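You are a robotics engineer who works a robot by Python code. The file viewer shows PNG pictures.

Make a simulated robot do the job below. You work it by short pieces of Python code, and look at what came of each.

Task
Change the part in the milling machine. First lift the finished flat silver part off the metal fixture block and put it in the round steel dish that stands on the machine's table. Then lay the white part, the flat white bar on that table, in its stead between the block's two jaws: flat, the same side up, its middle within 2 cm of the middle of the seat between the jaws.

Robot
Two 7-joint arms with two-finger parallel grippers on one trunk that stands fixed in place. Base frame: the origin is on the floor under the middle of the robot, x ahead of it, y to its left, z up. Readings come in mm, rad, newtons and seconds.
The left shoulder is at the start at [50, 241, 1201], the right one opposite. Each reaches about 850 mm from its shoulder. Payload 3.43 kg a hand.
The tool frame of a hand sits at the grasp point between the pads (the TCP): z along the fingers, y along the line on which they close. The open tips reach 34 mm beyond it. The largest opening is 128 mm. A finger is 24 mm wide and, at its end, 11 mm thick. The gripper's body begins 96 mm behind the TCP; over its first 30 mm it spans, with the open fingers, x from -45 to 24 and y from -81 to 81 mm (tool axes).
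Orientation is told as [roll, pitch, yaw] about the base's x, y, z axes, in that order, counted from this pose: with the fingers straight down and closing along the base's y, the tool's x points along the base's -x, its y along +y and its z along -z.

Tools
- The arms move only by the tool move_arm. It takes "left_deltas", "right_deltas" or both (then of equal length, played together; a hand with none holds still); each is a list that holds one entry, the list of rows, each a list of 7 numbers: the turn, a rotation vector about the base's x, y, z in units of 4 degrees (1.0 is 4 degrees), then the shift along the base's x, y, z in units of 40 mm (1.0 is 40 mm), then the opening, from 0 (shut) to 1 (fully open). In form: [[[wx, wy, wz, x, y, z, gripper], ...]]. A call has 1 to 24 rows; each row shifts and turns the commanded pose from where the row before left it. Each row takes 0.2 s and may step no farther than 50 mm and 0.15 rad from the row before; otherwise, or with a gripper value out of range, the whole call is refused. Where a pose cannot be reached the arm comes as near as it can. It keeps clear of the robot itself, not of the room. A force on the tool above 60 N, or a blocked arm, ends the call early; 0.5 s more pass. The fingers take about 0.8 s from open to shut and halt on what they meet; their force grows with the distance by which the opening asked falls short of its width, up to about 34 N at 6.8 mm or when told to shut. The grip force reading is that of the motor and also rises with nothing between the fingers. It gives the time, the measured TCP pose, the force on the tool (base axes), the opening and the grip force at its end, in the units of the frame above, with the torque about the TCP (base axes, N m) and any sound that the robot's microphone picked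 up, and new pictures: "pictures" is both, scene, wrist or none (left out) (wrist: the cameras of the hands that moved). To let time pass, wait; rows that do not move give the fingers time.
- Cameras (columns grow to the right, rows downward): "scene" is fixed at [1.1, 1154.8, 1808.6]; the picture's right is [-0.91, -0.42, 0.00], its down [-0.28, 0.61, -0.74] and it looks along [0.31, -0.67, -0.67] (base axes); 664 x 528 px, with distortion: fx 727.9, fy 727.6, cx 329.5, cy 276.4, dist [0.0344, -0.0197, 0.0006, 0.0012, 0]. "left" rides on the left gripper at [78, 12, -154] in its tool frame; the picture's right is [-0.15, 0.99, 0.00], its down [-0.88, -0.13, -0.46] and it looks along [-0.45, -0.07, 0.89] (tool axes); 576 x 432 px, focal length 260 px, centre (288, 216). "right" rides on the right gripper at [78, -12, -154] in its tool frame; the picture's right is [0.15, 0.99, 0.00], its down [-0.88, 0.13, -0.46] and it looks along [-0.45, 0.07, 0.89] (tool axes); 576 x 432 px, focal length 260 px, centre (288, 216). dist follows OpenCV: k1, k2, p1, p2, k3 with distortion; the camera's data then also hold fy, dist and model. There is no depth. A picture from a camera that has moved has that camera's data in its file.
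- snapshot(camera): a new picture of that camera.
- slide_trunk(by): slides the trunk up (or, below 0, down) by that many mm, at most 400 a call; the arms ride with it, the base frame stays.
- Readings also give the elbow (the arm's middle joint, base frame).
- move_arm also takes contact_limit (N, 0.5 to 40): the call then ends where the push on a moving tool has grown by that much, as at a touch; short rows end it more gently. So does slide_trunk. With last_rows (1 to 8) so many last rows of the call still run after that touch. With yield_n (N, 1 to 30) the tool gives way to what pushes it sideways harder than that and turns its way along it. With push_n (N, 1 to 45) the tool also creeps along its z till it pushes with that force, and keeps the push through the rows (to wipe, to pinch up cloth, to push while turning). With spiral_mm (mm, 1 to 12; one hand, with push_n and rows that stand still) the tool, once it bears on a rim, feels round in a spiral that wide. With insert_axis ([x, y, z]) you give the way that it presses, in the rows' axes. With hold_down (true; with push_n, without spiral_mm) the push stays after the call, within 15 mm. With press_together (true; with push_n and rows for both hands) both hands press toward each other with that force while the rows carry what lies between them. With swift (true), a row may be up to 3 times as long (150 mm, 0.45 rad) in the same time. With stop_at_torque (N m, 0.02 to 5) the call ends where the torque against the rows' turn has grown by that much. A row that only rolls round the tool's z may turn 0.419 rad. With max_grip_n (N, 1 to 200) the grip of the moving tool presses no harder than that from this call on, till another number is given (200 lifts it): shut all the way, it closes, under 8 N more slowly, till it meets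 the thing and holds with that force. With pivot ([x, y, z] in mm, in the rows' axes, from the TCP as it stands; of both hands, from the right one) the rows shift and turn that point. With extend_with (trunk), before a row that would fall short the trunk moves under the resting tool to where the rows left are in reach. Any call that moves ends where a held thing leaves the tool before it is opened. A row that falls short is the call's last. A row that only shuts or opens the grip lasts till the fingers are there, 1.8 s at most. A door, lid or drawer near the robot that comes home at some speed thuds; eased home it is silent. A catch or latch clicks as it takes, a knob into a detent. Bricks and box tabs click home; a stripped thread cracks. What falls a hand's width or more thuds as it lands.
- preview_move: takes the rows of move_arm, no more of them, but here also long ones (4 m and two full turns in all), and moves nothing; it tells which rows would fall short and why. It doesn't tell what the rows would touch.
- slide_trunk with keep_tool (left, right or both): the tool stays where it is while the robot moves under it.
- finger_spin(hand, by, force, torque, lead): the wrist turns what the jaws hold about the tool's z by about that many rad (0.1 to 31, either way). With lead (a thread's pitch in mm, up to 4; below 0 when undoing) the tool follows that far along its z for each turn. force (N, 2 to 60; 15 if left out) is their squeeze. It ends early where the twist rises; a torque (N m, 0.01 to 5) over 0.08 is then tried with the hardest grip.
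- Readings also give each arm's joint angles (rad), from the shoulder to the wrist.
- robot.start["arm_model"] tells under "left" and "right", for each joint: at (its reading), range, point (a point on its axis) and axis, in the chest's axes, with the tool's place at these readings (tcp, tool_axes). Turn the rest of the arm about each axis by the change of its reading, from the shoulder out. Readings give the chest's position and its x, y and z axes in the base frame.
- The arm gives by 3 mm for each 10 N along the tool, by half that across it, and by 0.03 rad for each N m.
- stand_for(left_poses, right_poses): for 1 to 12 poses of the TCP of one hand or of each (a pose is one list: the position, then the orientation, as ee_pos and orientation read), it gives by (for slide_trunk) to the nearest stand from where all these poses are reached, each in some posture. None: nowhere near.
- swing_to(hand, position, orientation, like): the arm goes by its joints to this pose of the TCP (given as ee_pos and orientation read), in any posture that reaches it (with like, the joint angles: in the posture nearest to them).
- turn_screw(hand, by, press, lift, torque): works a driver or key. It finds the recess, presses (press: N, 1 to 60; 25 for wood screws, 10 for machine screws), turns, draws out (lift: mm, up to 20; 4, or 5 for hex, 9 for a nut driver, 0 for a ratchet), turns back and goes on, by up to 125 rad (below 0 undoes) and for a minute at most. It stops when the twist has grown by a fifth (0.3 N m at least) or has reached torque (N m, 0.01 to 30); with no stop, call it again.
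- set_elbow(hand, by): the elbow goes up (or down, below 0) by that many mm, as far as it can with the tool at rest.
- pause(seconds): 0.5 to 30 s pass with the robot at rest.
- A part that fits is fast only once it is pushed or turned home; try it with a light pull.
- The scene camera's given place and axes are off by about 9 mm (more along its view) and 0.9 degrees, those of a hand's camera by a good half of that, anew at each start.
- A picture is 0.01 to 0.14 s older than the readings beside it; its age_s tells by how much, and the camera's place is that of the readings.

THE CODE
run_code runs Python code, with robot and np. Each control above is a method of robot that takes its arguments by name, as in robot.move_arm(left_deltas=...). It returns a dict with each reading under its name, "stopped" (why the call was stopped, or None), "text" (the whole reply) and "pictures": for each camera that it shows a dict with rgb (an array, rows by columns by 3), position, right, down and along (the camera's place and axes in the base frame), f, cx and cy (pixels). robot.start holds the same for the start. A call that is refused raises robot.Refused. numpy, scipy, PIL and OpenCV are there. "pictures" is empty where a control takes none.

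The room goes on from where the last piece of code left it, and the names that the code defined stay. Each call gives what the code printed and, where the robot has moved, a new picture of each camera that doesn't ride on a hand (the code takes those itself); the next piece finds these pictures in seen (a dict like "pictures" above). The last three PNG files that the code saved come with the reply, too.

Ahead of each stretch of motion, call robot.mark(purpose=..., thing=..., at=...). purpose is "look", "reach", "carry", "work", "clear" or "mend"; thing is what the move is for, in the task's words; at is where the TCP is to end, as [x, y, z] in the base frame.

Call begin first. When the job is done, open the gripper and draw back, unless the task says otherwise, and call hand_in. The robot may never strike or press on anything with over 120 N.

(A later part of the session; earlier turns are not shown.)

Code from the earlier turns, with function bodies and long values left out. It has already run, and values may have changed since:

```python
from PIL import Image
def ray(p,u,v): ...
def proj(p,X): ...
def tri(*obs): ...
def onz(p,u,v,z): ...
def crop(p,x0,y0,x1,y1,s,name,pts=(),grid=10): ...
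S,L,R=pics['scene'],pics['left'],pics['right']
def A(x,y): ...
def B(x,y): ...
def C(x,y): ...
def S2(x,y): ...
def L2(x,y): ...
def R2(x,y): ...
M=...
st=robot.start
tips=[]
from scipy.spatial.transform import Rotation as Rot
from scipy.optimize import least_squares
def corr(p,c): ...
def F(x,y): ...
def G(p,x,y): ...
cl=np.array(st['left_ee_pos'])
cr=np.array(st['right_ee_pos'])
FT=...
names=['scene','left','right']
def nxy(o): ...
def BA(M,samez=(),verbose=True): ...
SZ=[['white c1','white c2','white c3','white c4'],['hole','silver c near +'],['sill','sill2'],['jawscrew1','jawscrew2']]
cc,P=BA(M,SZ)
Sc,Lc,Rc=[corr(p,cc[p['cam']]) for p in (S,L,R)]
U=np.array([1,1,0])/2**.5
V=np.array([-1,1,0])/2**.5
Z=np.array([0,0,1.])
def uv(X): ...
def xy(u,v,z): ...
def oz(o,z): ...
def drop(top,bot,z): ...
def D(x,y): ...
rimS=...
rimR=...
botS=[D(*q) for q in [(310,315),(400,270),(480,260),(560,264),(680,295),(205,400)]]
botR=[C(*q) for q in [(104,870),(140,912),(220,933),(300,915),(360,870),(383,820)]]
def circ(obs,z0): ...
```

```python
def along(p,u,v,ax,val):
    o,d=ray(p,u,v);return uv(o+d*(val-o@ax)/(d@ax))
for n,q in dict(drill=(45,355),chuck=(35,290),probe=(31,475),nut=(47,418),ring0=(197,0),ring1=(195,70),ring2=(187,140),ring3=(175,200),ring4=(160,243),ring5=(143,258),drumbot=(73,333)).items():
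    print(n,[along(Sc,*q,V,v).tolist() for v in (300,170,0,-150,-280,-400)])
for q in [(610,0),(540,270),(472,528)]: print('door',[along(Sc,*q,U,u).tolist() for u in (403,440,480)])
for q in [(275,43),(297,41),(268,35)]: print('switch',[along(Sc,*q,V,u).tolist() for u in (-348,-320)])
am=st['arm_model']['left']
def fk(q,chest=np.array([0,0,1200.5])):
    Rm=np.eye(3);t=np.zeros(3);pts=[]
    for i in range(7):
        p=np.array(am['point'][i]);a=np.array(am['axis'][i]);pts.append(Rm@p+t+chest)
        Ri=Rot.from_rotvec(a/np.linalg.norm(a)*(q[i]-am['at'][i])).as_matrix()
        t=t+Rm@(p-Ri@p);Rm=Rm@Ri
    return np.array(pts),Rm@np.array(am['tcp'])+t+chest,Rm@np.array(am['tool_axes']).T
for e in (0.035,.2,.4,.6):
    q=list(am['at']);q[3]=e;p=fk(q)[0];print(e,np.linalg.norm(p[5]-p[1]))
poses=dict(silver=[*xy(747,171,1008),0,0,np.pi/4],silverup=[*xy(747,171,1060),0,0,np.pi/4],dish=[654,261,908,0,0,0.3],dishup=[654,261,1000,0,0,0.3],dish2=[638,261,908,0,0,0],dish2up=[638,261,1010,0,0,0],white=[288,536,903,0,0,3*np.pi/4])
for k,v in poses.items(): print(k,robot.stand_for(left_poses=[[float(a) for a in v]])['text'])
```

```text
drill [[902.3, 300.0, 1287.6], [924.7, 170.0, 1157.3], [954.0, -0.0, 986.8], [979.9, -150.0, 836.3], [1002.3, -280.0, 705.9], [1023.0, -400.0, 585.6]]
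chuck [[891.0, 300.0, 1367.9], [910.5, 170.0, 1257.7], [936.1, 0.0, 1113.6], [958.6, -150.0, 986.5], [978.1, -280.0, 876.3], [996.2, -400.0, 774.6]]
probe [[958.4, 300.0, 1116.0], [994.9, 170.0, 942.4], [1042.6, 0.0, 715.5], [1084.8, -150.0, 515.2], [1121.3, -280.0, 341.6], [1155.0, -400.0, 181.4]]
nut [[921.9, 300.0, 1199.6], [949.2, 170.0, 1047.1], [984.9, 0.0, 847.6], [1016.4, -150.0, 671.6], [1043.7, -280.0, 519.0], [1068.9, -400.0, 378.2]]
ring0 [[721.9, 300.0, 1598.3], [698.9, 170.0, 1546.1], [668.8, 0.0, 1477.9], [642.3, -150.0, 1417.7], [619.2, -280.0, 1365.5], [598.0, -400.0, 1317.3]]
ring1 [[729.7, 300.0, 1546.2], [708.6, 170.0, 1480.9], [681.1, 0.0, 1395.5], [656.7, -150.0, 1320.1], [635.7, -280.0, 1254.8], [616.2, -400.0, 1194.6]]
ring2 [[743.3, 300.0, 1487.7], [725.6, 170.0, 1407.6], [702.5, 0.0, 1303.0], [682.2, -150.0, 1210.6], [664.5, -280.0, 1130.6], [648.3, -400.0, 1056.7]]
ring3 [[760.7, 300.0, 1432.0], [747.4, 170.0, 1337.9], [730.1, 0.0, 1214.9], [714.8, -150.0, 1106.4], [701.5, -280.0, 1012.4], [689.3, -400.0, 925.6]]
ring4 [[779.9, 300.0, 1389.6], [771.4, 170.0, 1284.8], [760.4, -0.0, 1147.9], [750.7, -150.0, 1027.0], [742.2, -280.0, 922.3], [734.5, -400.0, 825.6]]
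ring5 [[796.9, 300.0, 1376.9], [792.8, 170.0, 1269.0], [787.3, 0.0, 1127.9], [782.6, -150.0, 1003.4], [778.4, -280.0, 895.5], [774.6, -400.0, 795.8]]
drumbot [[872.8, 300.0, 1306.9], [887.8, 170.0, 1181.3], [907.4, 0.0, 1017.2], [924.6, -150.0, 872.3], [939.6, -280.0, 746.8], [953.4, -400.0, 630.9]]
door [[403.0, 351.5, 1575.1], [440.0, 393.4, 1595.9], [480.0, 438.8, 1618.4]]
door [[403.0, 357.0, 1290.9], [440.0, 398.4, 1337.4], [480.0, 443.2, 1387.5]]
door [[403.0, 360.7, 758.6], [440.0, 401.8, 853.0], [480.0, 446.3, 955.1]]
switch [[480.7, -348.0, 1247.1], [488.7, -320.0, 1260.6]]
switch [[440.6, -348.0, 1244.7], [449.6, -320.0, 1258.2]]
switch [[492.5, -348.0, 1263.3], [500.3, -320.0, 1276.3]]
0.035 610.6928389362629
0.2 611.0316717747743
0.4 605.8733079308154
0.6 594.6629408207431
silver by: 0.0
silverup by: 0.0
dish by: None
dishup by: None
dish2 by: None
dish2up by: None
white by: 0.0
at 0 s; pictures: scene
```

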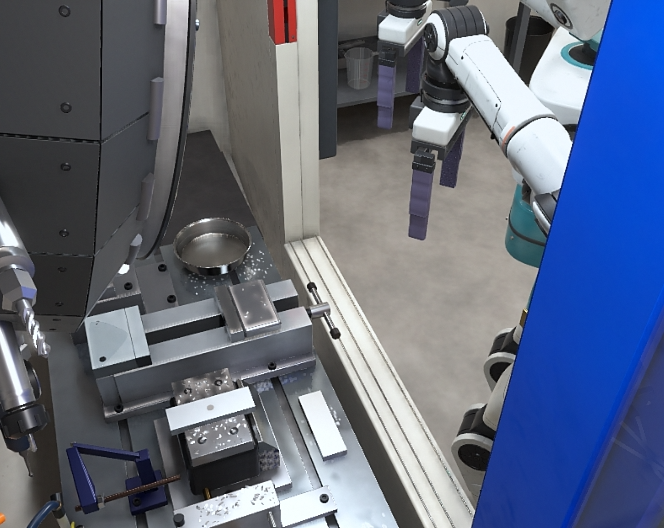

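```python
R0=np.diag([-1.,1,-1])
def ori(yaw,tilt): return Rot.from_euler('xyz',[0,-np.radians(tilt),np.radians(yaw)])
def toolR(yaw,tilt): return ori(yaw,tilt).as_matrix()@R0
print(toolR(0,15)[:,2])
for tilt in (0,5,8,10,12,15,20):
    out=[]
    for x in (620,635,645,655,665):
        tip=np.array([x,261,874.]);tcp=tip-34*toolR(0,tilt)[:,2]
        out.append(robot.stand_for(left_poses=[[*map(float,tcp),0,-np.radians(tilt),0]])['by'])
    print(tilt,out)
g=dict(S);g['rgb']=(255*(S['rgb']/255.)**.6).astype(np.uint8)
crop(g,0,0,240,360,4,'a.png',grid=20)
crop(g,155,360,275,480,10,'b.png',grid=10)
```

```text
[ 0.25881905  0.         -0.96592583]
0 [0.0, None, None, None, None]
5 [0.0, 0.0, 0.0, None, None]
8 [0.0, 0.0, 0.0, 0.0, -100.0]
10 [0.0, 0.0, 0.0, 0.0, 0.0]
12 [0.0, 0.0, 0.0, 0.0, 0.0]
15 [0.0, 0.0, 0.0, 0.0, 0.0]
20 [0.0, 0.0, 0.0, 0.0, 0.0]
at 0 s; pictures: scene, a.png, b.png
```

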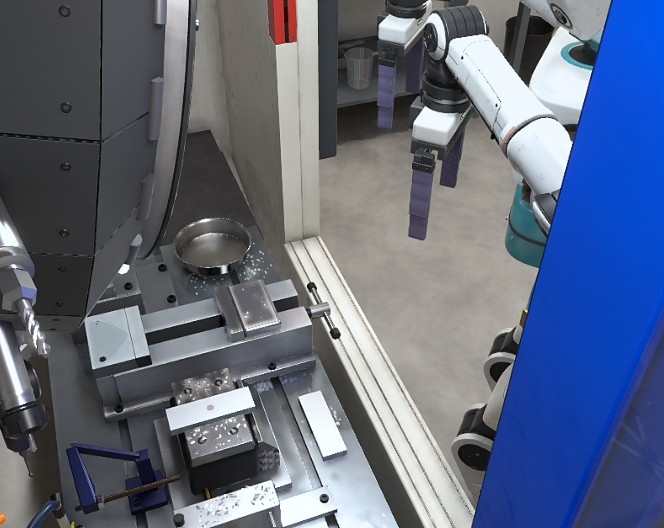

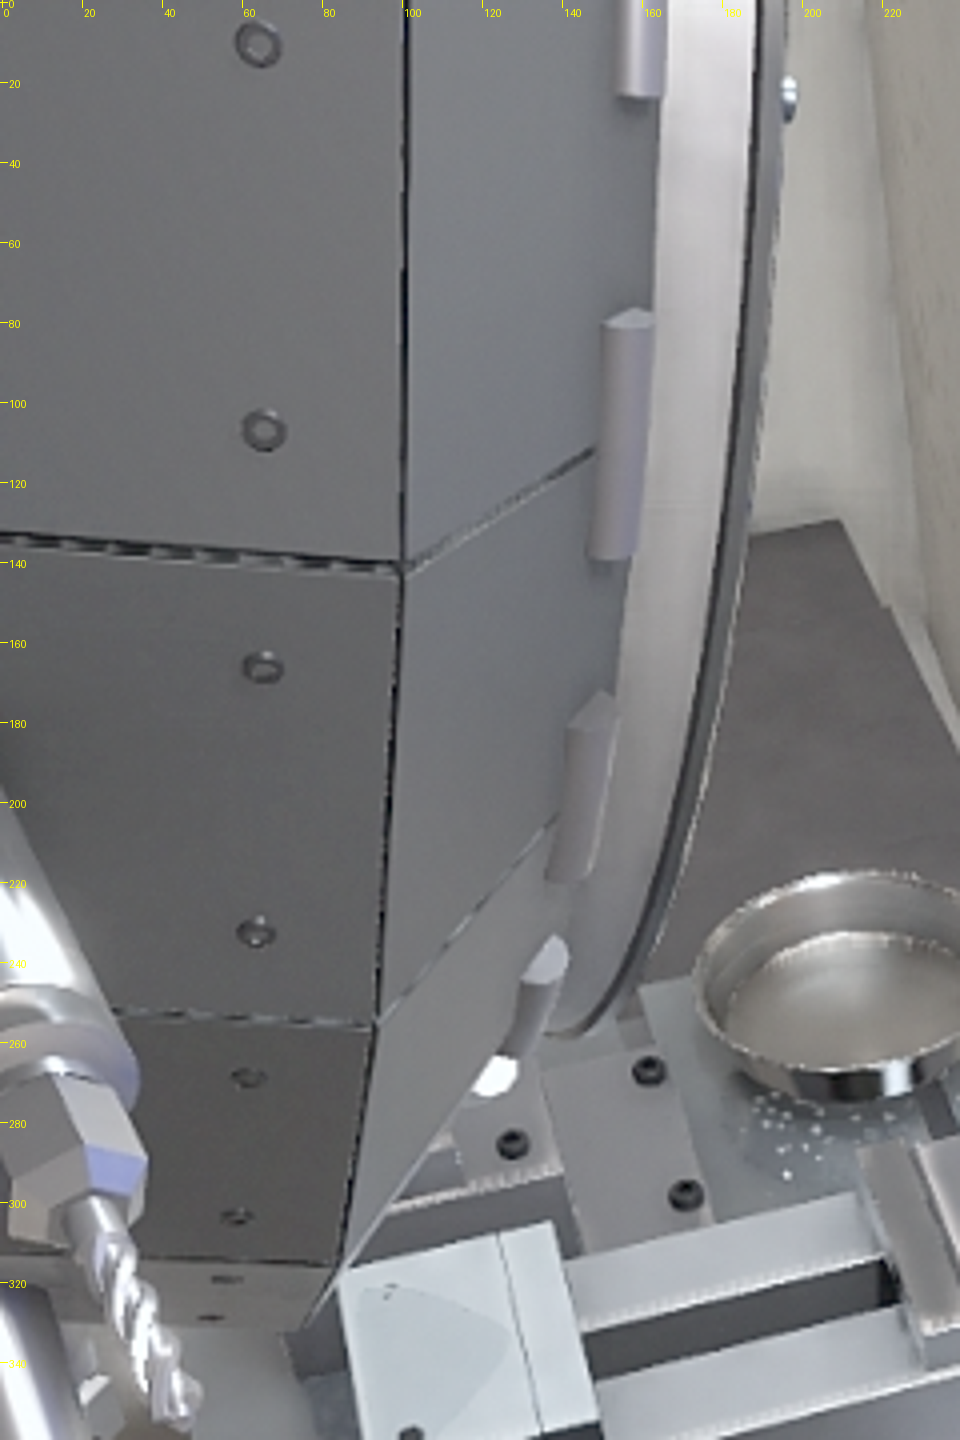

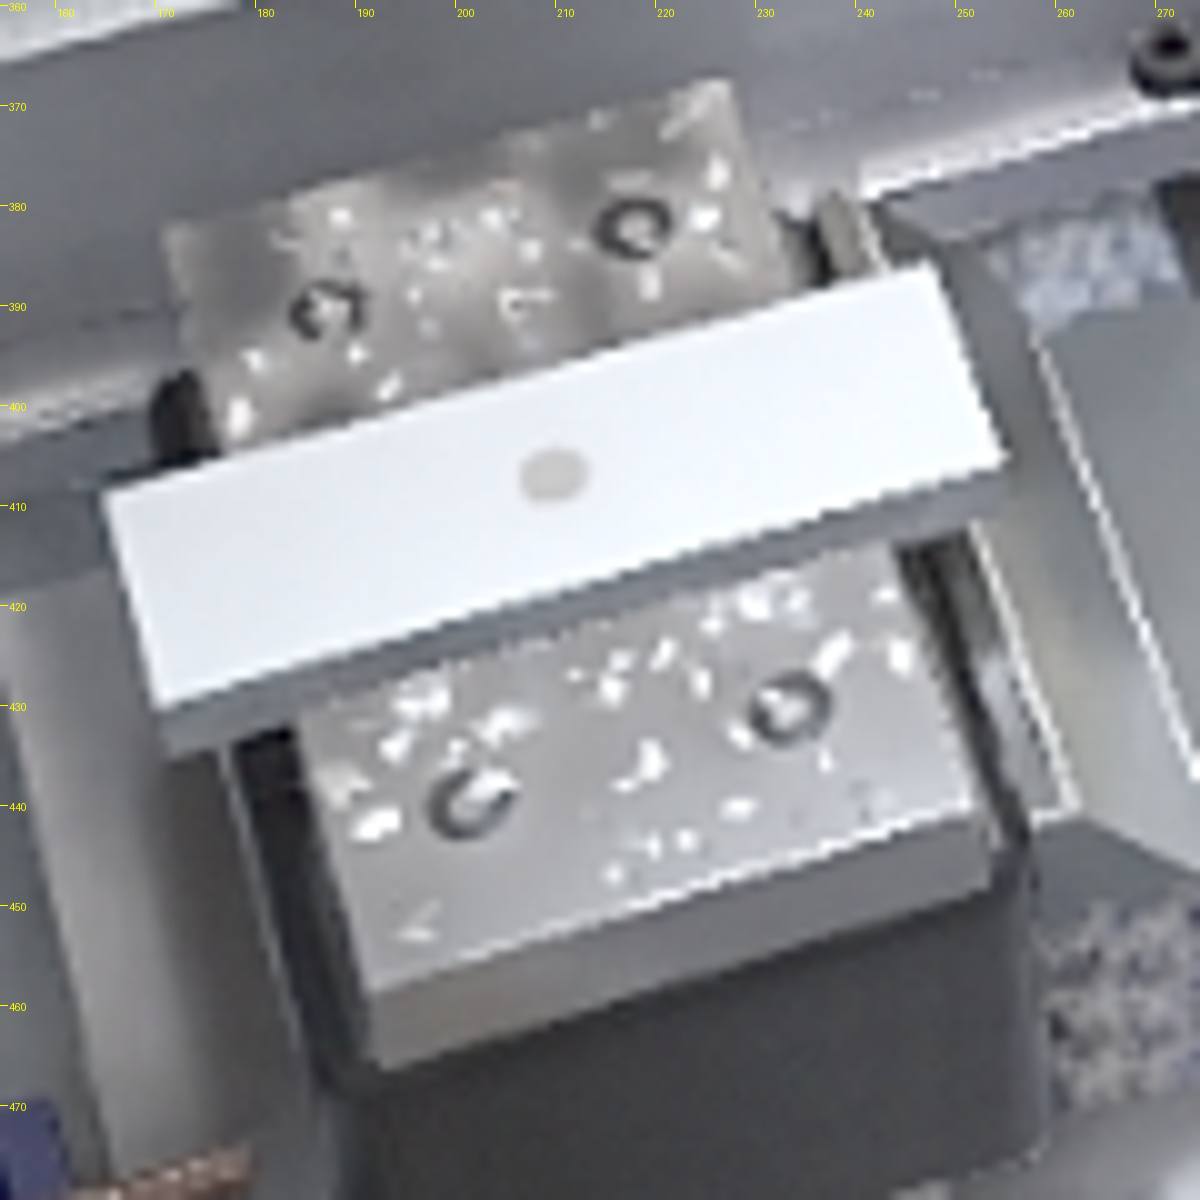

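```python
ring=[(788,5),(783,150),(775,280),(765,400),(750,520),(733,640),(715,740),(692,840),(665,925),(640,975),(615,1010),(590,1031)]
ring=[(x/4-.5,y/4-.5) for x,y in ring]
scr=[(x/4-.5,y/4-.5) for x,y in [(258,44),(264,430),(262,666),(256,932),(249,1077),(237,1216),(227,1279),(210,1317)]]
cor=[(x/4-.5,y/4-.5) for x,y in [(402,570),(377,1026),(340,1264),(287,1334)]]
def drum(vc):
    def pt(x,off,r,a):
        n=-U*np.cos(x[2])+Z*np.sin(x[2]);up=U*np.sin(x[2])+Z*np.cos(x[2])
        return xy(x[0],vc,x[1])+off*n+r*(np.cos(a)*V+np.sin(a)*up)
    def res(x):
        r=[]
        for i,q in enumerate(cor): r+=list((proj(Sc,pt(x,0,x[3],x[4]-i*x[5]))-q)*(1 if i<3 else .2))
        for i,q in enumerate(scr): r+=list(proj(Sc,pt(x,x[6],x[7],x[4]+x[5]/2-(i//2)*x[5]+(1-2*(i%2))*x[8]))-q)
        for i,q in enumerate(ring): r+=list(proj(Sc,pt(x,x[9],x[10],x[11+i]))-q)
        return r
    s=least_squares(res,[780,1350,-.3,300,.25,.45,-40,300,.12,80,250,*np.linspace(.6,-.9,12)])
    x=s.x;print(vc,s.cost,x[:11].round(2))
    print([uv(pt(x,x[9],x[10],a)).tolist() for a in np.radians([0,-30,-45,-60,-90])])
    print([uv(pt(x,0,x[3],a)).tolist() for a in np.radians([0,-30,-45,-60,-90])])
    return x
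for vc in (0,50,170,300): drum(vc)
```

```text
0 1.001579769686624 [ 8.16150e+02  1.50669e+03 -2.40000e-01  3.57280e+02  8.00000e-02
  3.00000e-01 -2.22200e+01  3.52330e+02  9.00000e-02  7.94200e+01
  2.81460e+02]
[[739.0, 281.5, 1487.9], [772.2, 243.8, 1351.2], [786.0, 199.0, 1294.5], [796.5, 140.7, 1251.1], [805.5, -0.0, 1214.4]]
[[816.1, 357.3, 1506.7], [858.3, 309.4, 1333.1], [875.8, 252.6, 1261.2], [889.2, 178.6, 1206.0], [900.5, 0.0, 1159.5]]
50 1.0015797696656903 [ 8.1598e+02  1.5250e+03 -2.4000e-01  3.3540e+02  8.0000e-02  3.0000e-01
 -2.0860e+01  3.3075e+02  9.0000e-02  7.4560e+01  2.6423e+02]
[[743.5, 314.2, 1507.4], [774.7, 278.8, 1379.0], [787.7, 236.8, 1325.8], [797.6, 182.1, 1285.0], [805.9, 50.0, 1250.6]]
[[816.0, 385.4, 1525.0], [855.6, 340.5, 1362.0], [872.0, 287.2, 1294.5], [884.6, 217.7, 1242.8], [895.2, 50.0, 1199.1]]
170 1.0015797696931399 [ 8.15560e+02  1.56894e+03 -2.40000e-01  2.82890e+02  8.00000e-02
  3.00000e-01 -1.75900e+01  2.78970e+02  9.00000e-02  6.28800e+01
  2.22860e+02]
[[754.5, 392.9, 1554.1], [780.8, 363.0, 1445.8], [791.7, 327.6, 1401.0], [800.0, 281.4, 1366.5], [807.1, 170.0, 1337.5]]
[[815.6, 452.9, 1568.9], [849.0, 415.0, 1431.5], [862.8, 370.0, 1374.6], [873.4, 311.4, 1330.9], [882.4, 170.0, 1294.1]]
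300 1.00157976967132 [ 8.15120e+02  1.61654e+03 -2.40000e-01  2.26000e+02  8.00000e-02
  3.00000e-01 -1.40500e+01  2.22870e+02  9.00000e-02  5.02400e+01
  1.78050e+02]
[[766.3, 478.0, 1604.7], [787.3, 454.2, 1518.2], [796.0, 425.9, 1482.3], [802.7, 389.0, 1454.8], [808.4, 300.0, 1431.7]]
[[815.1, 526.0, 1616.5], [841.8, 495.7, 1506.7], [852.9, 459.8, 1461.3], [861.3, 413.0, 1426.4], [868.5, 300.0, 1396.9]]
at 0 s; pictures: none, as the robot has not moved
```

```python
print(uv(oz(L2(935,2),792.7)),uv(oz(L2(800,2),792.7)))
last=dict(st)
def pose(r=None):
    r=r or last
    return np.array(r['left_ee_pos'],float),Rot.from_euler('xyz',r['left_orientation'])
cmd=dict(p=pose()[0],R=pose()[1],g=1.0)
from scipy.special import comb
def plan(ctrl,R1,g1,n,p0=None,Rs=None,g0=None,rot=(0,1),grip=(0,1),ease=True):
    p0=cmd['p'] if p0 is None else p0;Rs=cmd['R'] if Rs is None else Rs;g0=cmd['g'] if g0 is None else g0
    Cn=np.array([p0]+[np.array(c,float) for c in ctrl]);m=len(Cn)-1
    t=np.linspace(0,1,400);Bz=sum(comb(m,i)*(t**i*(1-t)**(m-i))[:,None]*Cn[i] for i in range(m+1))
    sl=np.r_[0,np.cumsum(np.linalg.norm(np.diff(Bz,axis=0),axis=1))+1e-9*t[1:]];sl/=sl[-1]
    s=np.linspace(0,1,n+1)
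    if ease: s=.3*s+.7*(3*s**2-2*s**3)
    ps=np.array([np.interp(s,sl,Bz[:,k]) for k in range(3)]).T
    w=(R1*Rs.inv()).as_rotvec();fr=np.clip((s-rot[0])/(rot[1]-rot[0]),0,1);fg=np.clip((s-grip[0])/(grip[1]-grip[0]),0,1)
    rows=[[*map(float,np.degrees(w*(fr[i+1]-fr[i]))/4),*map(float,(ps[i+1]-ps[i])/40),float(g0+(g1-g0)*fg[i+1])] for i in range(n)]
    return dict(rows=rows,ps=ps,R=R1,g=g1)
def show(r):
    p,Rr=pose(r);print('stopped',r['stopped'],'t',r['t'],'tcp',p,'uv',uv(p),'rpy',np.degrees(r['left_orientation']).round(1),'F',r['left_ft_force'],'M',r['left_moment'],'open',r['left_opening'],r['left_grasp_force'],'q',r['left_joint angles'],'elbow uv',uv(np.array(r['left_elbow'])),'chest',r['chest position'])
    for l in r['text'].split('\n'):
        if not l.startswith(('left_','right_','t:','chest','trunk')): print('  |',l)
def go(pl,**kw):
    global last
    r=robot.move_arm(left_deltas=[pl['rows']],pictures='wrist',**kw);last=r
    if r['stopped']: cmd.update(p=pose()[0],R=pose()[1],g=pl['g'])
    else: cmd.update(p=pl['ps'][-1],R=pl['R'],g=pl['g'])
    show(r);r['pictures']['left']['cam']='left';return r
def tcp_for(tip,yaw,tilt): return np.array(tip)-34*toolR(yaw,tilt)[:,2]
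pre=tcp_for(xy(733,171,1005),45,6)
pl=plan([xy(480,60,1110),xy(690,171,1065),pre],ori(45,6),62/128,14)
print([uv(p).tolist() for p in pl['ps']])
r=robot.preview_move(left_deltas=[pl['rows']]);print(r)
```

```text
[485.5 392.3 792.7] [396.5 326.2 792.7]
[[367.5, 61.7, 1183.6], [378.4, 61.9, 1176.7], [396.0, 63.3, 1166.6], [419.5, 67.0, 1154.5], [447.6, 73.2, 1141.4], [479.2, 81.9, 1128.2], [513.1, 92.8, 1115.3], [548.0, 105.2, 1102.8], [582.9, 118.4, 1091.1], [616.6, 131.7, 1080.1], [648.1, 144.3, 1070.0], [676.3, 155.3, 1060.7], [700.0, 163.9, 1052.3], [718.2, 169.3, 1044.8], [729.4, 171.0, 1038.8]]
{'stopped': None, 'text': 'every row is in reach', 'every row is in reach': '', 'pictures': {}}
at 0 s; pictures: scene
```

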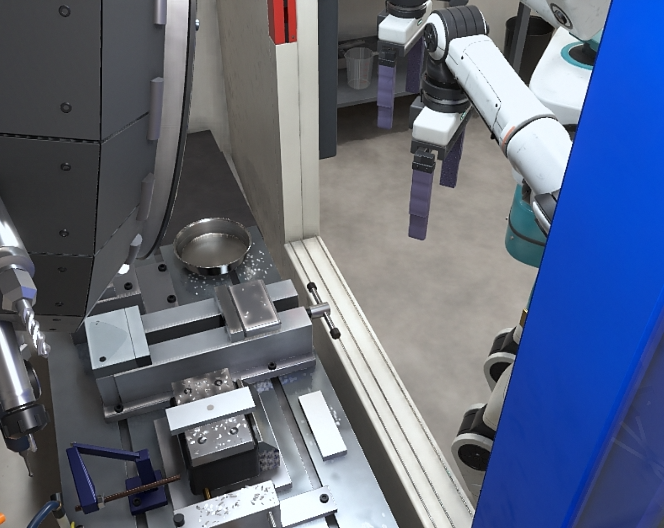

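```python
robot.mark(purpose='reach',thing='finished silver part',at=[float(a) for a in tcp_for(xy(735,171,975),45,6)])
pl=plan([xy(470,70,1120),xy(610,130,1080)],ori(40,6),64/128,10)
r=go(pl);L1=r['pictures']['left'];r1=r
Image.fromarray(L1['rgb']).resize((1152,864),Image.LANCZOS).save('a.png')
```

```text
stopped None t 2.5 tcp [ 338.5  522.1 1079.4] uv [ 608.5  129.8 1079.4] rpy [ 0.1 -5.9 40.2] F [0.0, 0.1, -1.0] M [0.0, -0.02, -0.01] open 64.2 0.0 q [0.496, 1.895, -0.367, 1.868, -1.333, 1.562, -2.274] elbow uv [ 396.5  363.9 1289.2] chest [-0.3, -0.1, 1200.5]
  | left joints allow a turn about the tool's z of: [0.698, -5.585]
at 3 s; pictures: scene, a.png
```

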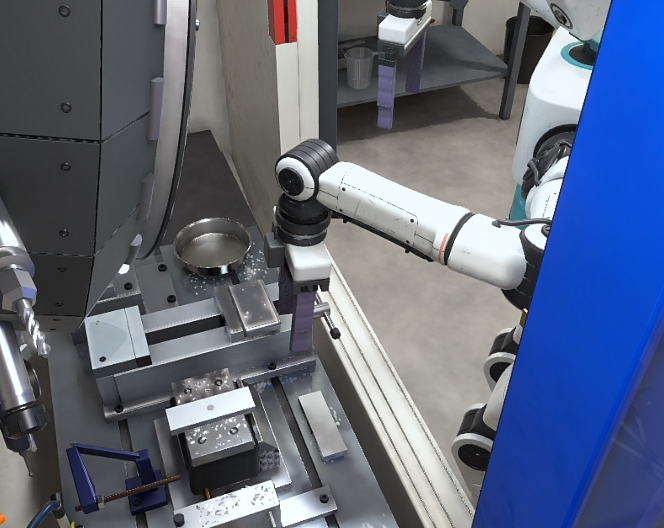

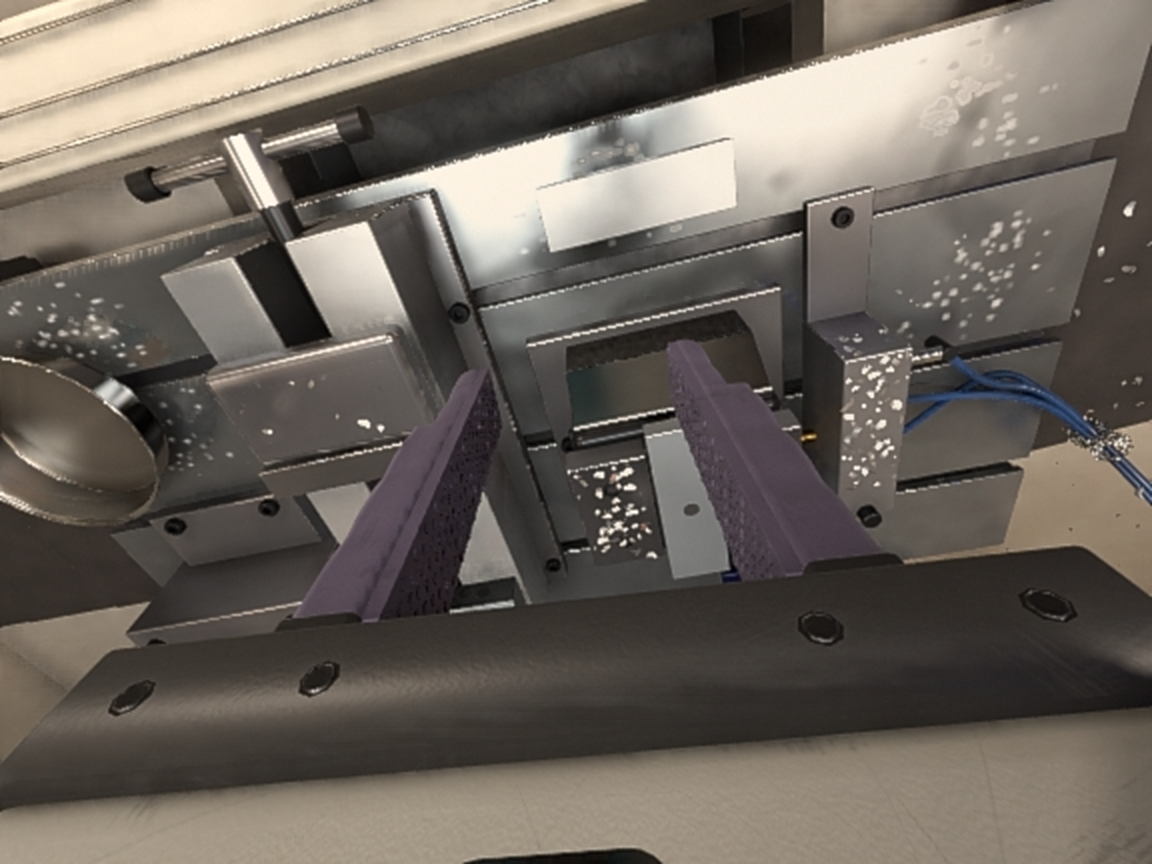

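```python
def snap(c='left',n=1):
    ps=[robot.snapshot(camera=c)['pictures'][c] for i in range(n)];p=ps[-1];p['cam']=c
    p['rgb']=np.mean([q['rgb'] for q in ps],0).round().astype(np.uint8);return p
L1=snap();S1=snap('scene')
L1c=corr(L1,cc['left'])
pp=[proj(L1c,X) for X in P.values()]
crop(L1,250,55,450,185,6,'a.png',pp)
crop(L1,255,180,415,305,8,'b.png',pp)
crop(L1,0,40,250,290,5,'c.png',pp)
```

```text
at 3 s; pictures: a.png, b.png, c.png
```

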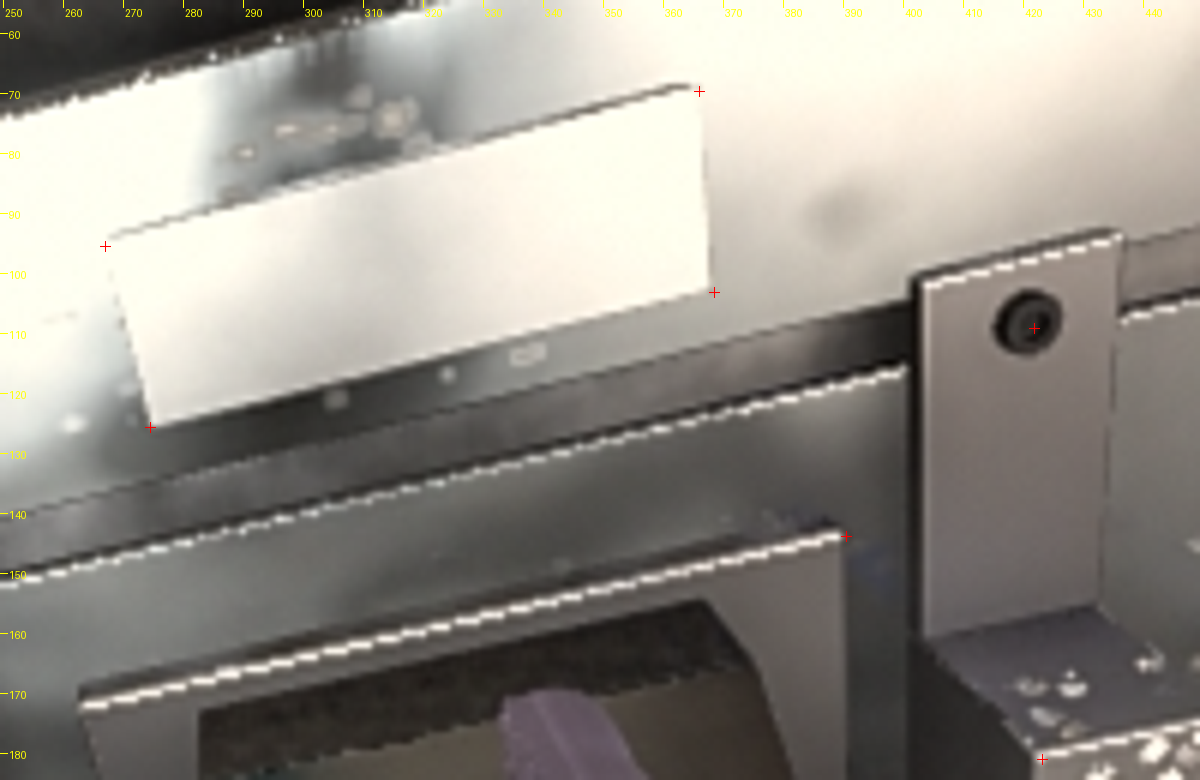

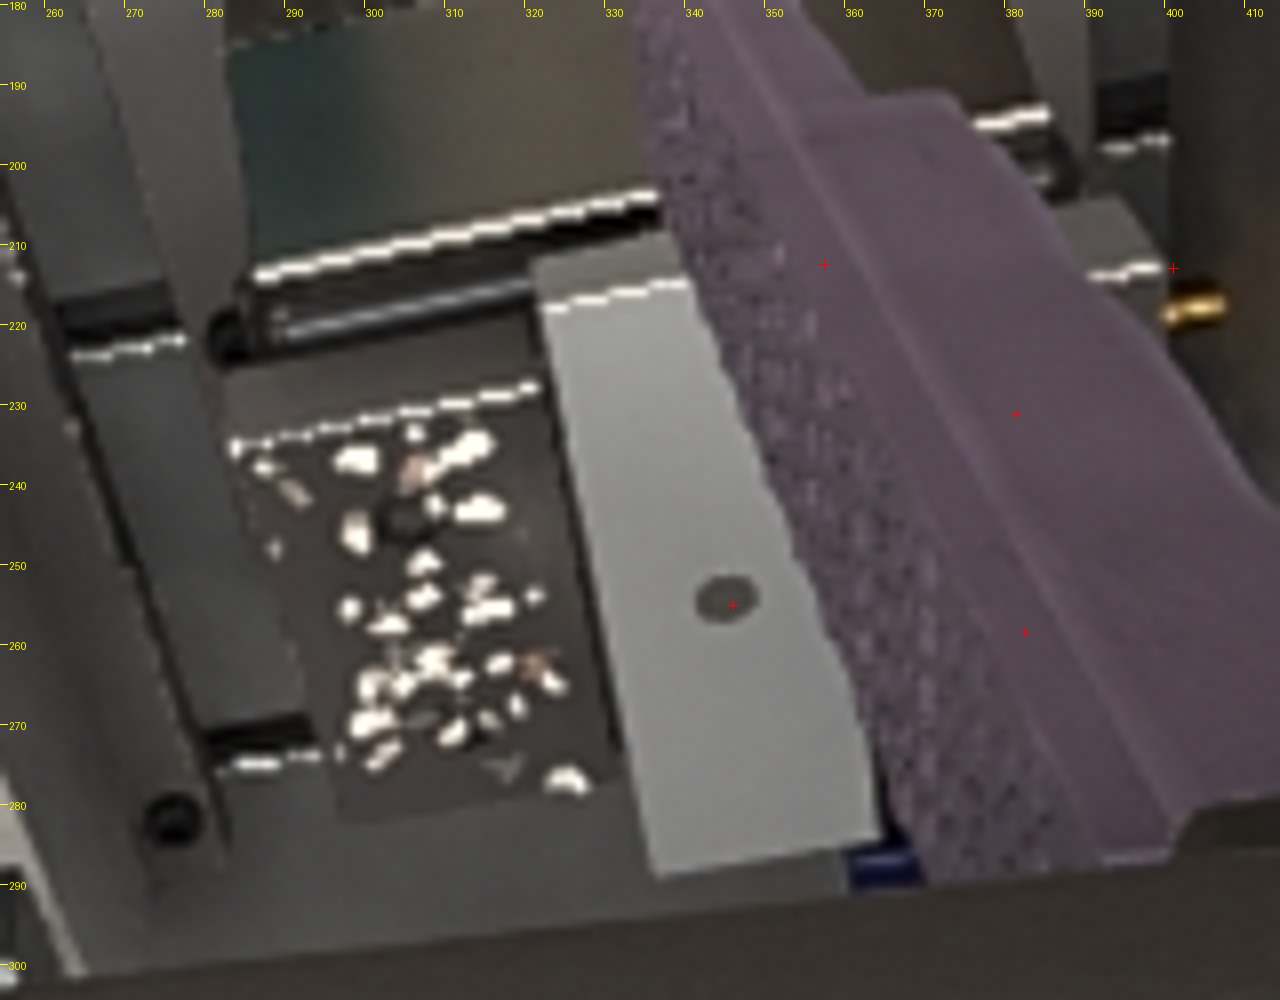

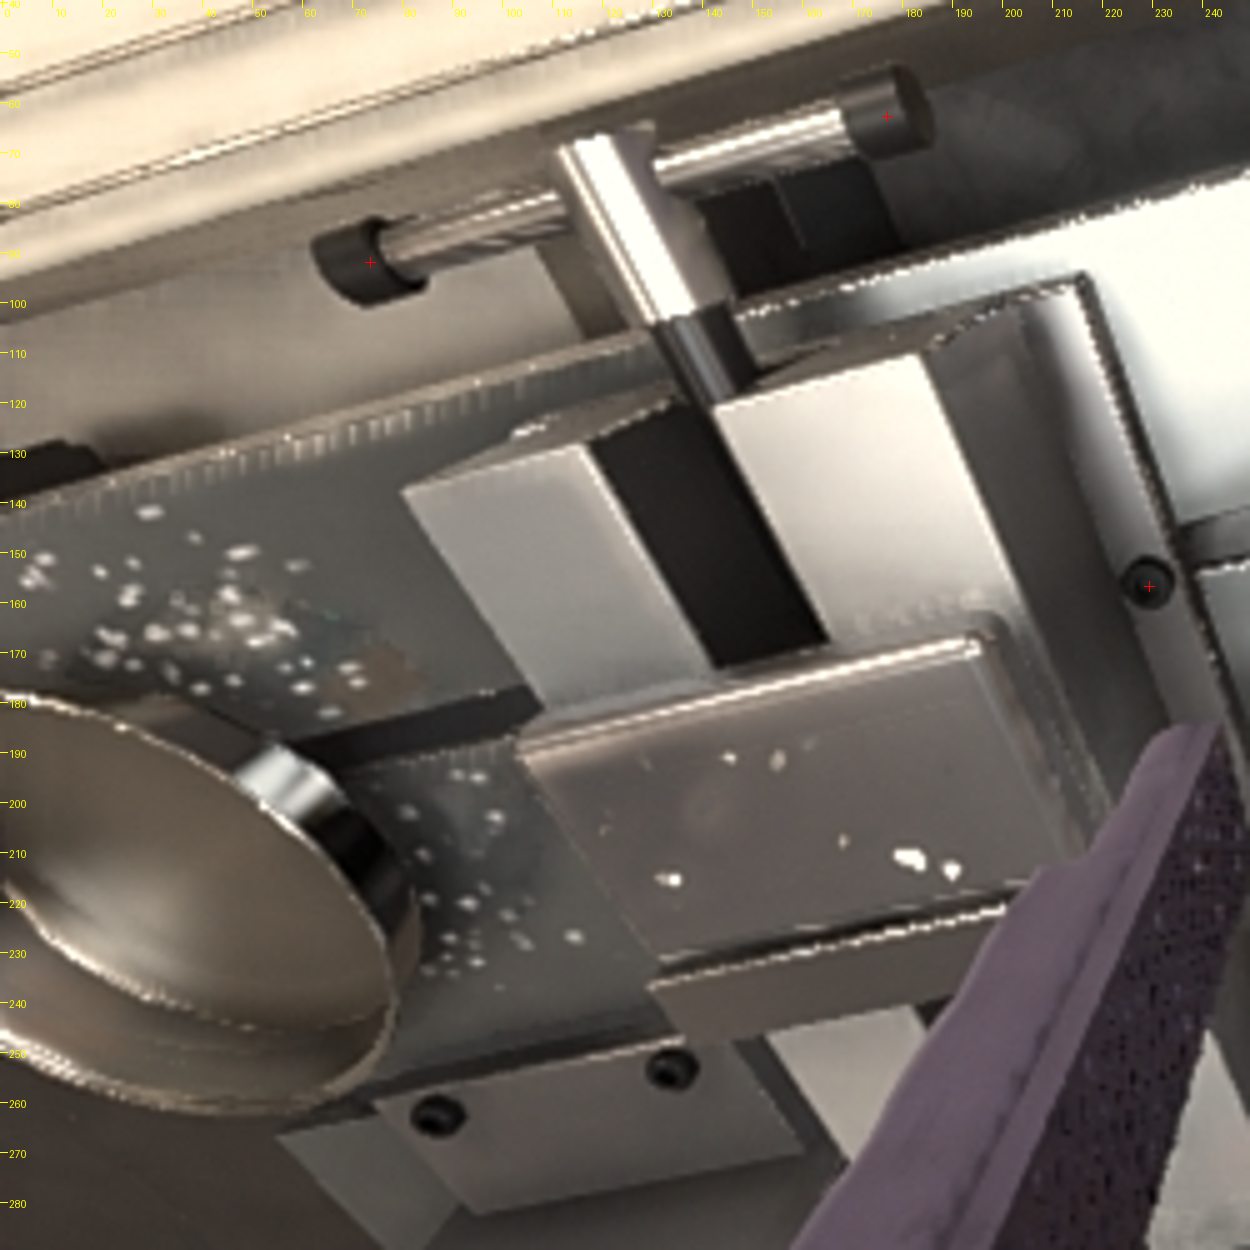

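```python
def mk(p,x0,y0,s): return lambda x,y:(p,x0+x/s-.5,y0+y/s-.5)
a1,b1,c1=mk(L1,250,55,6),mk(L1,255,180,8),mk(L1,0,40,5)
M['white c1'].append(a1(699,88));M['white c2'].append(a1(711,290));M['white c3'].append(a1(106,243));M['white c4'].append(a1(152,427))
M['bolt clamp'].append(a1(1032,323));M['plate corner'].append(a1(843,535));M['block corner'].append(a1(1038,755))
M['hole'].append(b1(727,599));M['jaw corner'].append(b1(1164,266))
M['bolt vise'].append(c1(1148,584));M['handle1'].append(c1(368,262));M['handle2'].append(c1(886,112))
M['silver near -']=[A(590,219),b1(543,310)];M['silver far -']=[A(93,357),b1(655,880)];M['silver far +']=[A(124,485),b1(882,838)]
M['jaw- near']=[A(467,106),b1(230,447)];M['jaw- far']=[A(130,196),b1(338,826)]
M['vise top1']=[C(1080,310),c1(918,352),S2(611,614)];M['vise top2']=[C(704,512),c1(402,491),S2(581,559)]
M['boltA']=[(S,649/4-.5,1068/4-.5),c1(436,1118),C(380,963)]
cmd.update(p=pose()[0],R=pose()[1])
pre=tcp_for(xy(735,170.5,998),45,6)
pl=plan([xy(715,168,1062),pre],ori(45,6),62/128,6)
r=go(pl);r2=r;L2p=snap();S2p=snap('scene')
crop(L2p,190,110,400,290,6,'a.png',[proj(corr(L2p,cc['left']),X) for X in P.values()])
crop(S2p,150,330,290,480,8,'b.png')
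```

```text
stopped None t 4.2 tcp [ 396.2  639.8 1033.2] uv [ 732.6  172.3 1033.2] rpy [-0.2 -6.  44.7] F [0.8, 0.4, 0.2] M [0.04, 0.0, 0.0] open 64.2 0.0 q [-0.255, 1.819, 0.159, 1.311, -1.367, 1.445, -2.571] elbow uv [ 447.6  321.3 1271.8] chest [-0.3, -0.1, 1200.7]
  | left joints allow a turn about the tool's z of: [0.349, -6.109]
at 4 s; pictures: scene, a.png, b.png
```

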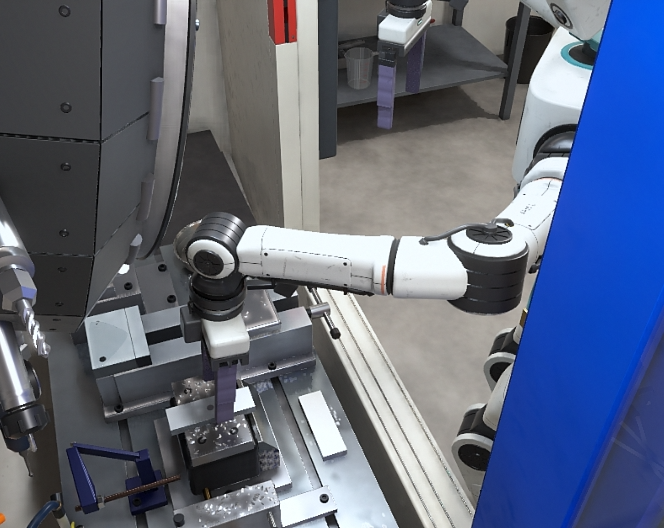

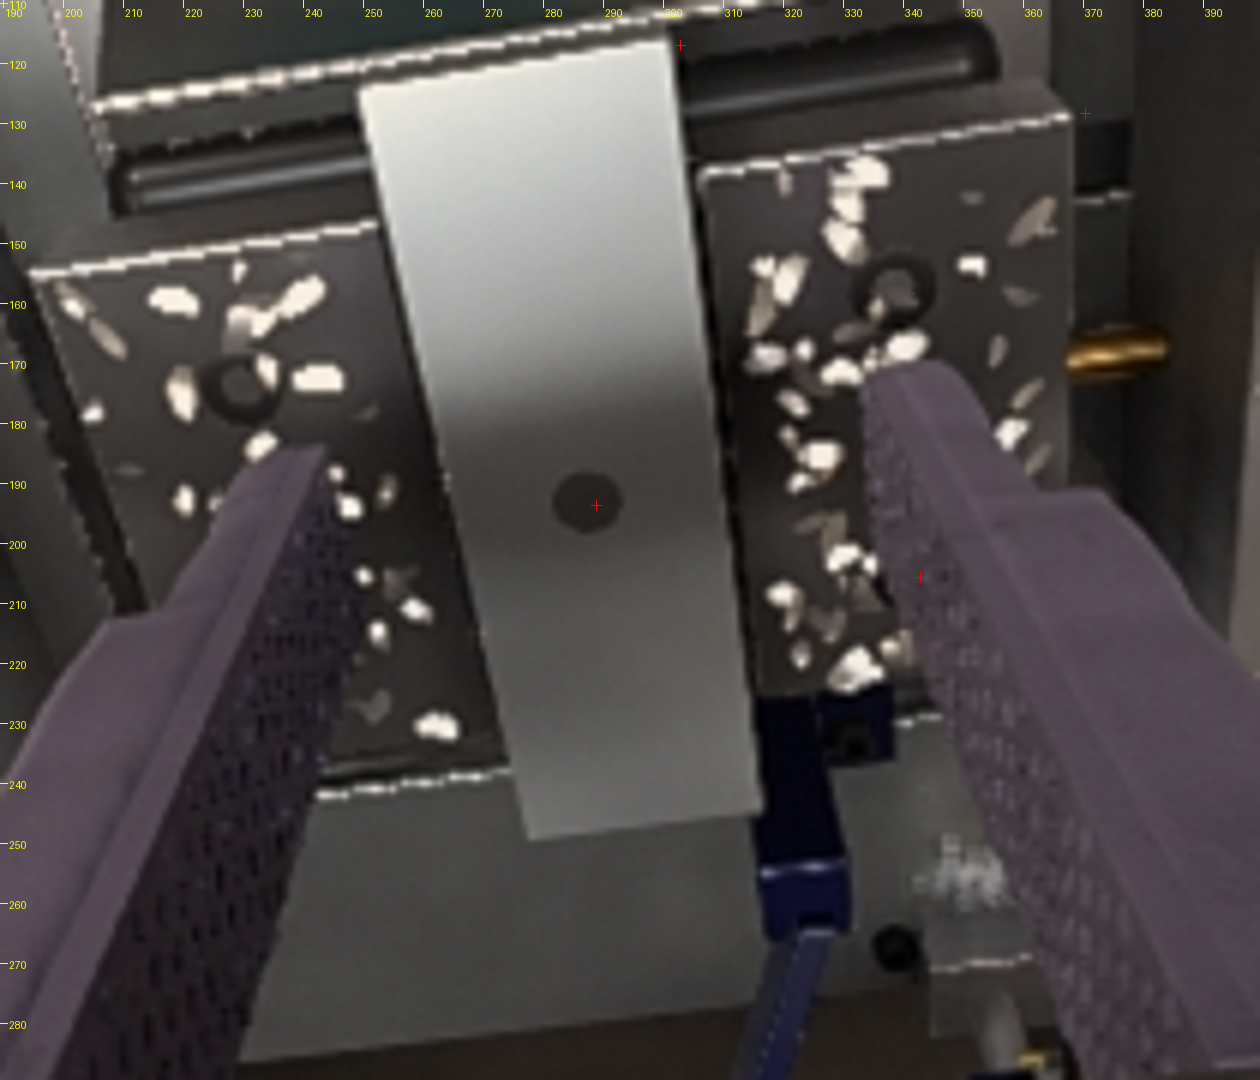

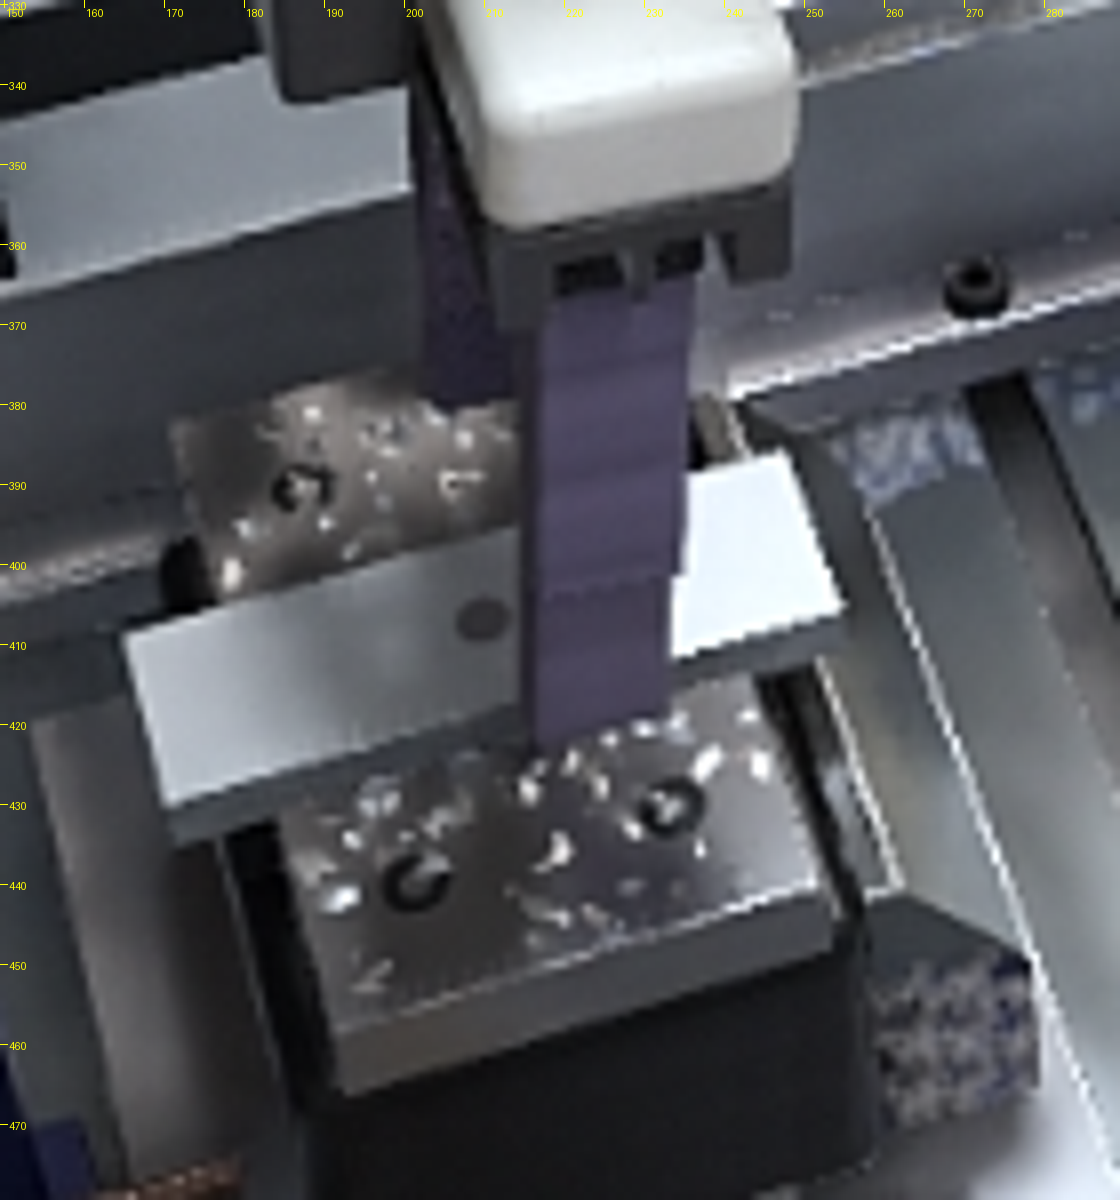

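```python
a2=mk(L2p,190,110,6);s2=mk(S,150,330,8)
M['hole'].append(a2(587,502));M['silver c near +'].append(a2(669,40));M['silver near -'].append(a2(360,94));M['silver far -'].append(a2(529,841));M['silver far +'].append(a2(763,812))
M['jaw corner'].append(a2(1072,116));M['jaw- near'].append(a2(29,274));M['jawscrew1'].append(a2(895,290))
M['jawscrew3']=[A(410,197),a2(240,386),b1(407,521)]
M['chip1']=[s2(665,722),a2(790,278)]; del M['chip1']
# fingertip observations in tool terms
FT2=[(c,np.eye(3),sx,sy,64,out,o) for c,sx,sy,out,o in FT]
p2,Rr2=pose(r2);Rm2=Rr2.as_matrix()
FT2+=[(p2,Rm2,1,1,32.1,1,s2(537,757)),(p2,Rm2,-1,1,32.1,1,s2(669,722)),(p2,Rm2,1,-1,32.1,0,s2(424,412)),(p2,Rm2,-1,-1,32.1,0,a2(327,444)),(p2,Rm2,-1,1,32.1,0,a2(862,370))]
def BA(M,samez=(),verbose=True):
    keys=list(M);X0=np.array([tri(*M[k])[0] for k in keys])
    N={k:[nxy(o) for o in M[k]] for k in keys};NF=[nxy(f[-1]) for f in FT2]
    def res(x):
        cc=dict(zip(names,x[:18].reshape(3,6)));g=x[18:23];X=x[23:].reshape(-1,3)
        r=[cc['scene']/[7,7,12,.6,.6,.6],cc['left']/[4,4,6,.4,.4,.4],cc['right']/[4,4,6,.4,.4,.4],g/[1.5,3,3,2,2]]
        cache={}
        def pr(p,P,n,s):
            if id(p) not in cache: cache[id(p)]=corr(p,cc[p['cam']])
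            q=cache[id(p)];d=P-q['position']
            return (np.array([d@q['right'],d@q['down']])/(d@q['along'])-n)*p['f']/s
        for k,P in zip(keys,X):
            for o,n in zip(M[k],N[k]): r.append(pr(o[0],P,n,.4))
        for (c,Rm,sx,sy,hw,out,o),n in zip(FT2,NF):
            r.append(pr(o[0],c+Rm@np.array([(12+g[3])*sx+g[0],sy*(hw+g[1]+(9+g[4])*out),-34+g[2]]),n,.7))
        for grp in samez:
            z=np.array([X[keys.index(k),2] for k in grp]);r.append((z-z.mean())/.3)
        return np.concatenate(r)
    s=least_squares(res,np.r_[np.zeros(23),X0.ravel()],loss='soft_l1',f_scale=2)
    cc=dict(zip(names,s.x[:18].reshape(3,6)));P=dict(zip(keys,s.x[23:].reshape(-1,3)))
    if verbose:
        print(s.cost,{k:v.round(2) for k,v in cc.items()},s.x[18:23].round(1))
        for k in keys: print(k,uv(P[k]),[ (proj(corr(o[0],cc[o[0]['cam']]),P[k])-o[1:]).round(1).tolist() for o in M[k]])
    return cc,P
SZ=[['white c1','white c2','white c3','white c4'],['hole','silver c near +','silver near -','silver far -','silver far +'],['sill','sill2'],['jawscrew1','jawscrew2','jawscrew3'],['jaw corner','jaw- near','jaw- far'],['vise top1','vise top2']]
cc,P=BA(M,SZ)
zj=P['jaw corner'][2]
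print('jaw+ inner',uv(oz(a2(700,175),zj)),uv(oz(a2(757,697),zj)),'jaw- inner',uv(oz(b1(541,387),zj)),uv(oz(b1(617,760),zj)))
rimL=[c1(*q) for q in [(10,696),(120,726),(260,803),(340,875),(390,970),(375,1060),(290,1106),(180,1103),(80,1075),(10,1038)]]
botL=[c1(*q) for q in [(15,890),(60,940),(150,996),(250,1026),(340,1024)]]
print(circ(rimS+rimR+rimL,900),circ(botS+botR+botL,870),oz(C(240,825),867))
```

```text
163.43693514840797 {'scene': array([ 3.65,  0.66,  2.87, -0.67,  0.42, -0.12]), 'left': array([-1.62,  2.79,  6.65, -0.08, -0.13, -0.02]), 'right': array([ 0.46,  2.3 ,  6.31, -0.49,  0.01, -0.07])} [-0.6  1.2  1.1 -0.4  1.1]
hole [747.4 168.9 978. ] [[0.1, 0.1], [0.0, 0.1], [-0.1, 0.2], [0.0, -0.1]]
silver c near + [687.9 188.  978.1] [[-0.2, 0.1], [-0.3, -0.4], [0.0, 0.0]]
white c1 [564.6 234.2 873.4] [[0.1, 0.2], [0.1, -0.0], [-0.3, -0.0]]
white c2 [602.2 234.4 873.4] [[0.3, 0.1], [0.1, 0.3], [-0.0, 0.0]]
white c3 [564.6 114.8 873.5] [[0.0, 0.3], [-0.1, -0.1], [-0.1, 0.1]]
white c4 [601.6 114.5 873.2] [[-0.0, -0.1], [0.5, 0.3], [-0.2, -0.2]]
bolt clamp [624.  298.8 875.5] [[0.5, 0.1], [0.2, 0.2], [-0.2, 0.2]]
bolt vise [624.1  45.5 882.6] [[0.2, 0.2], [0.2, 0.2], [-0.1, 0.0]]
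jawscrew1 [725.6 214.2 971.9] [[0.1, 0.1], [-0.3, 0.4], [0.2, -0.0]]
jawscrew2 [770.1 214.2 972. ] [[0.1, 0.2], [-0.1, 0.1]]
jaw corner [706.3 237.5 970.7] [[-0.6, 0.0], [-0.1, 0.1], [-0.0, 0.1], [0.1, -0.3]]
plate corner [660.2 259.4 875.1] [[0.0, 0.1], [0.2, 0.2], [-0.1, -0.1]]
block corner [694.4 279.4 930.3] [[-0.1, -0.1], [0.0, -0.4], [-0.1, 0.1]]
handle1 [508.7 -83.8 908.9] [[0.1, 0.2], [-0.1, 0.4], [0.1, 0.3], [0.1, -0.3]]
handle2 [509.   36.8 910.2] [[0.6, -0.4], [1.3, -0.5], [-0.4, 0.1], [-0.1, 0.2]]
sill [ 402.6 -349.   793.1] [[-0.6, -0.9], [0.5, -0.4], [-0.2, -0.7]]
sill2 [ 478.7 -348.4  793.1] [[0.4, -0.1], [0.4, -0.5], [-0.2, 0.7]]
silver near - [688.  150.4 977.9] [[-0.5, -0.1], [0.4, 0.3], [-0.2, -0.4]]
silver far - [807.1 150.1 978. ] [[-0.2, -0.2], [0.1, -0.1], [0.1, -0.1]]
silver far + [807.1 188.2 977.9] [[-0.0, -0.2], [-0.1, 0.3], [0.2, -0.2]]
jaw- near [705.7 100.4 970.7] [[-0.1, 0.1], [-0.0, 0.1], [-0.0, -0.2]]
jaw- far [789.2  99.2 970.6] [[0.0, -0.3], [0.2, 0.0]]
vise top1 [549.9  36.5 946.4] [[-0.0, -0.1], [-0.4, 0.8], [6.8, 17.1]]
vise top2 [549.9 -78.5 946.2] [[0.1, -0.3], [0.0, 0.2], [0.0, -0.3]]
boltA [ 748.9 -262.8  879.9] [[-0.2, 0.1], [-0.2, -0.1], [0.2, -0.2]]
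jawscrew3 [725.4 123.8 971.8] [[0.1, -0.3], [-0.0, 0.0], [0.3, 0.1]]
jaw+ inner [706.6 190.  970.7] [789.9 189.4 970.7] jaw- inner [705.8 147.6 970.7] [785.  147.7 970.7]
(array([652.3, 259.2, 900.2,  73.3]), array([ 644.6, -278. ,  900.2]), np.float64(2.631819879040819)) (array([654.7, 260.5, 869.3,  63.9]), array([ 647.2, -278.7,  869.3]), np.float64(3.077915251192003)) [655.95919641 261.40404422 867.        ]
at 4 s; pictures: none, as the robot has not moved
```

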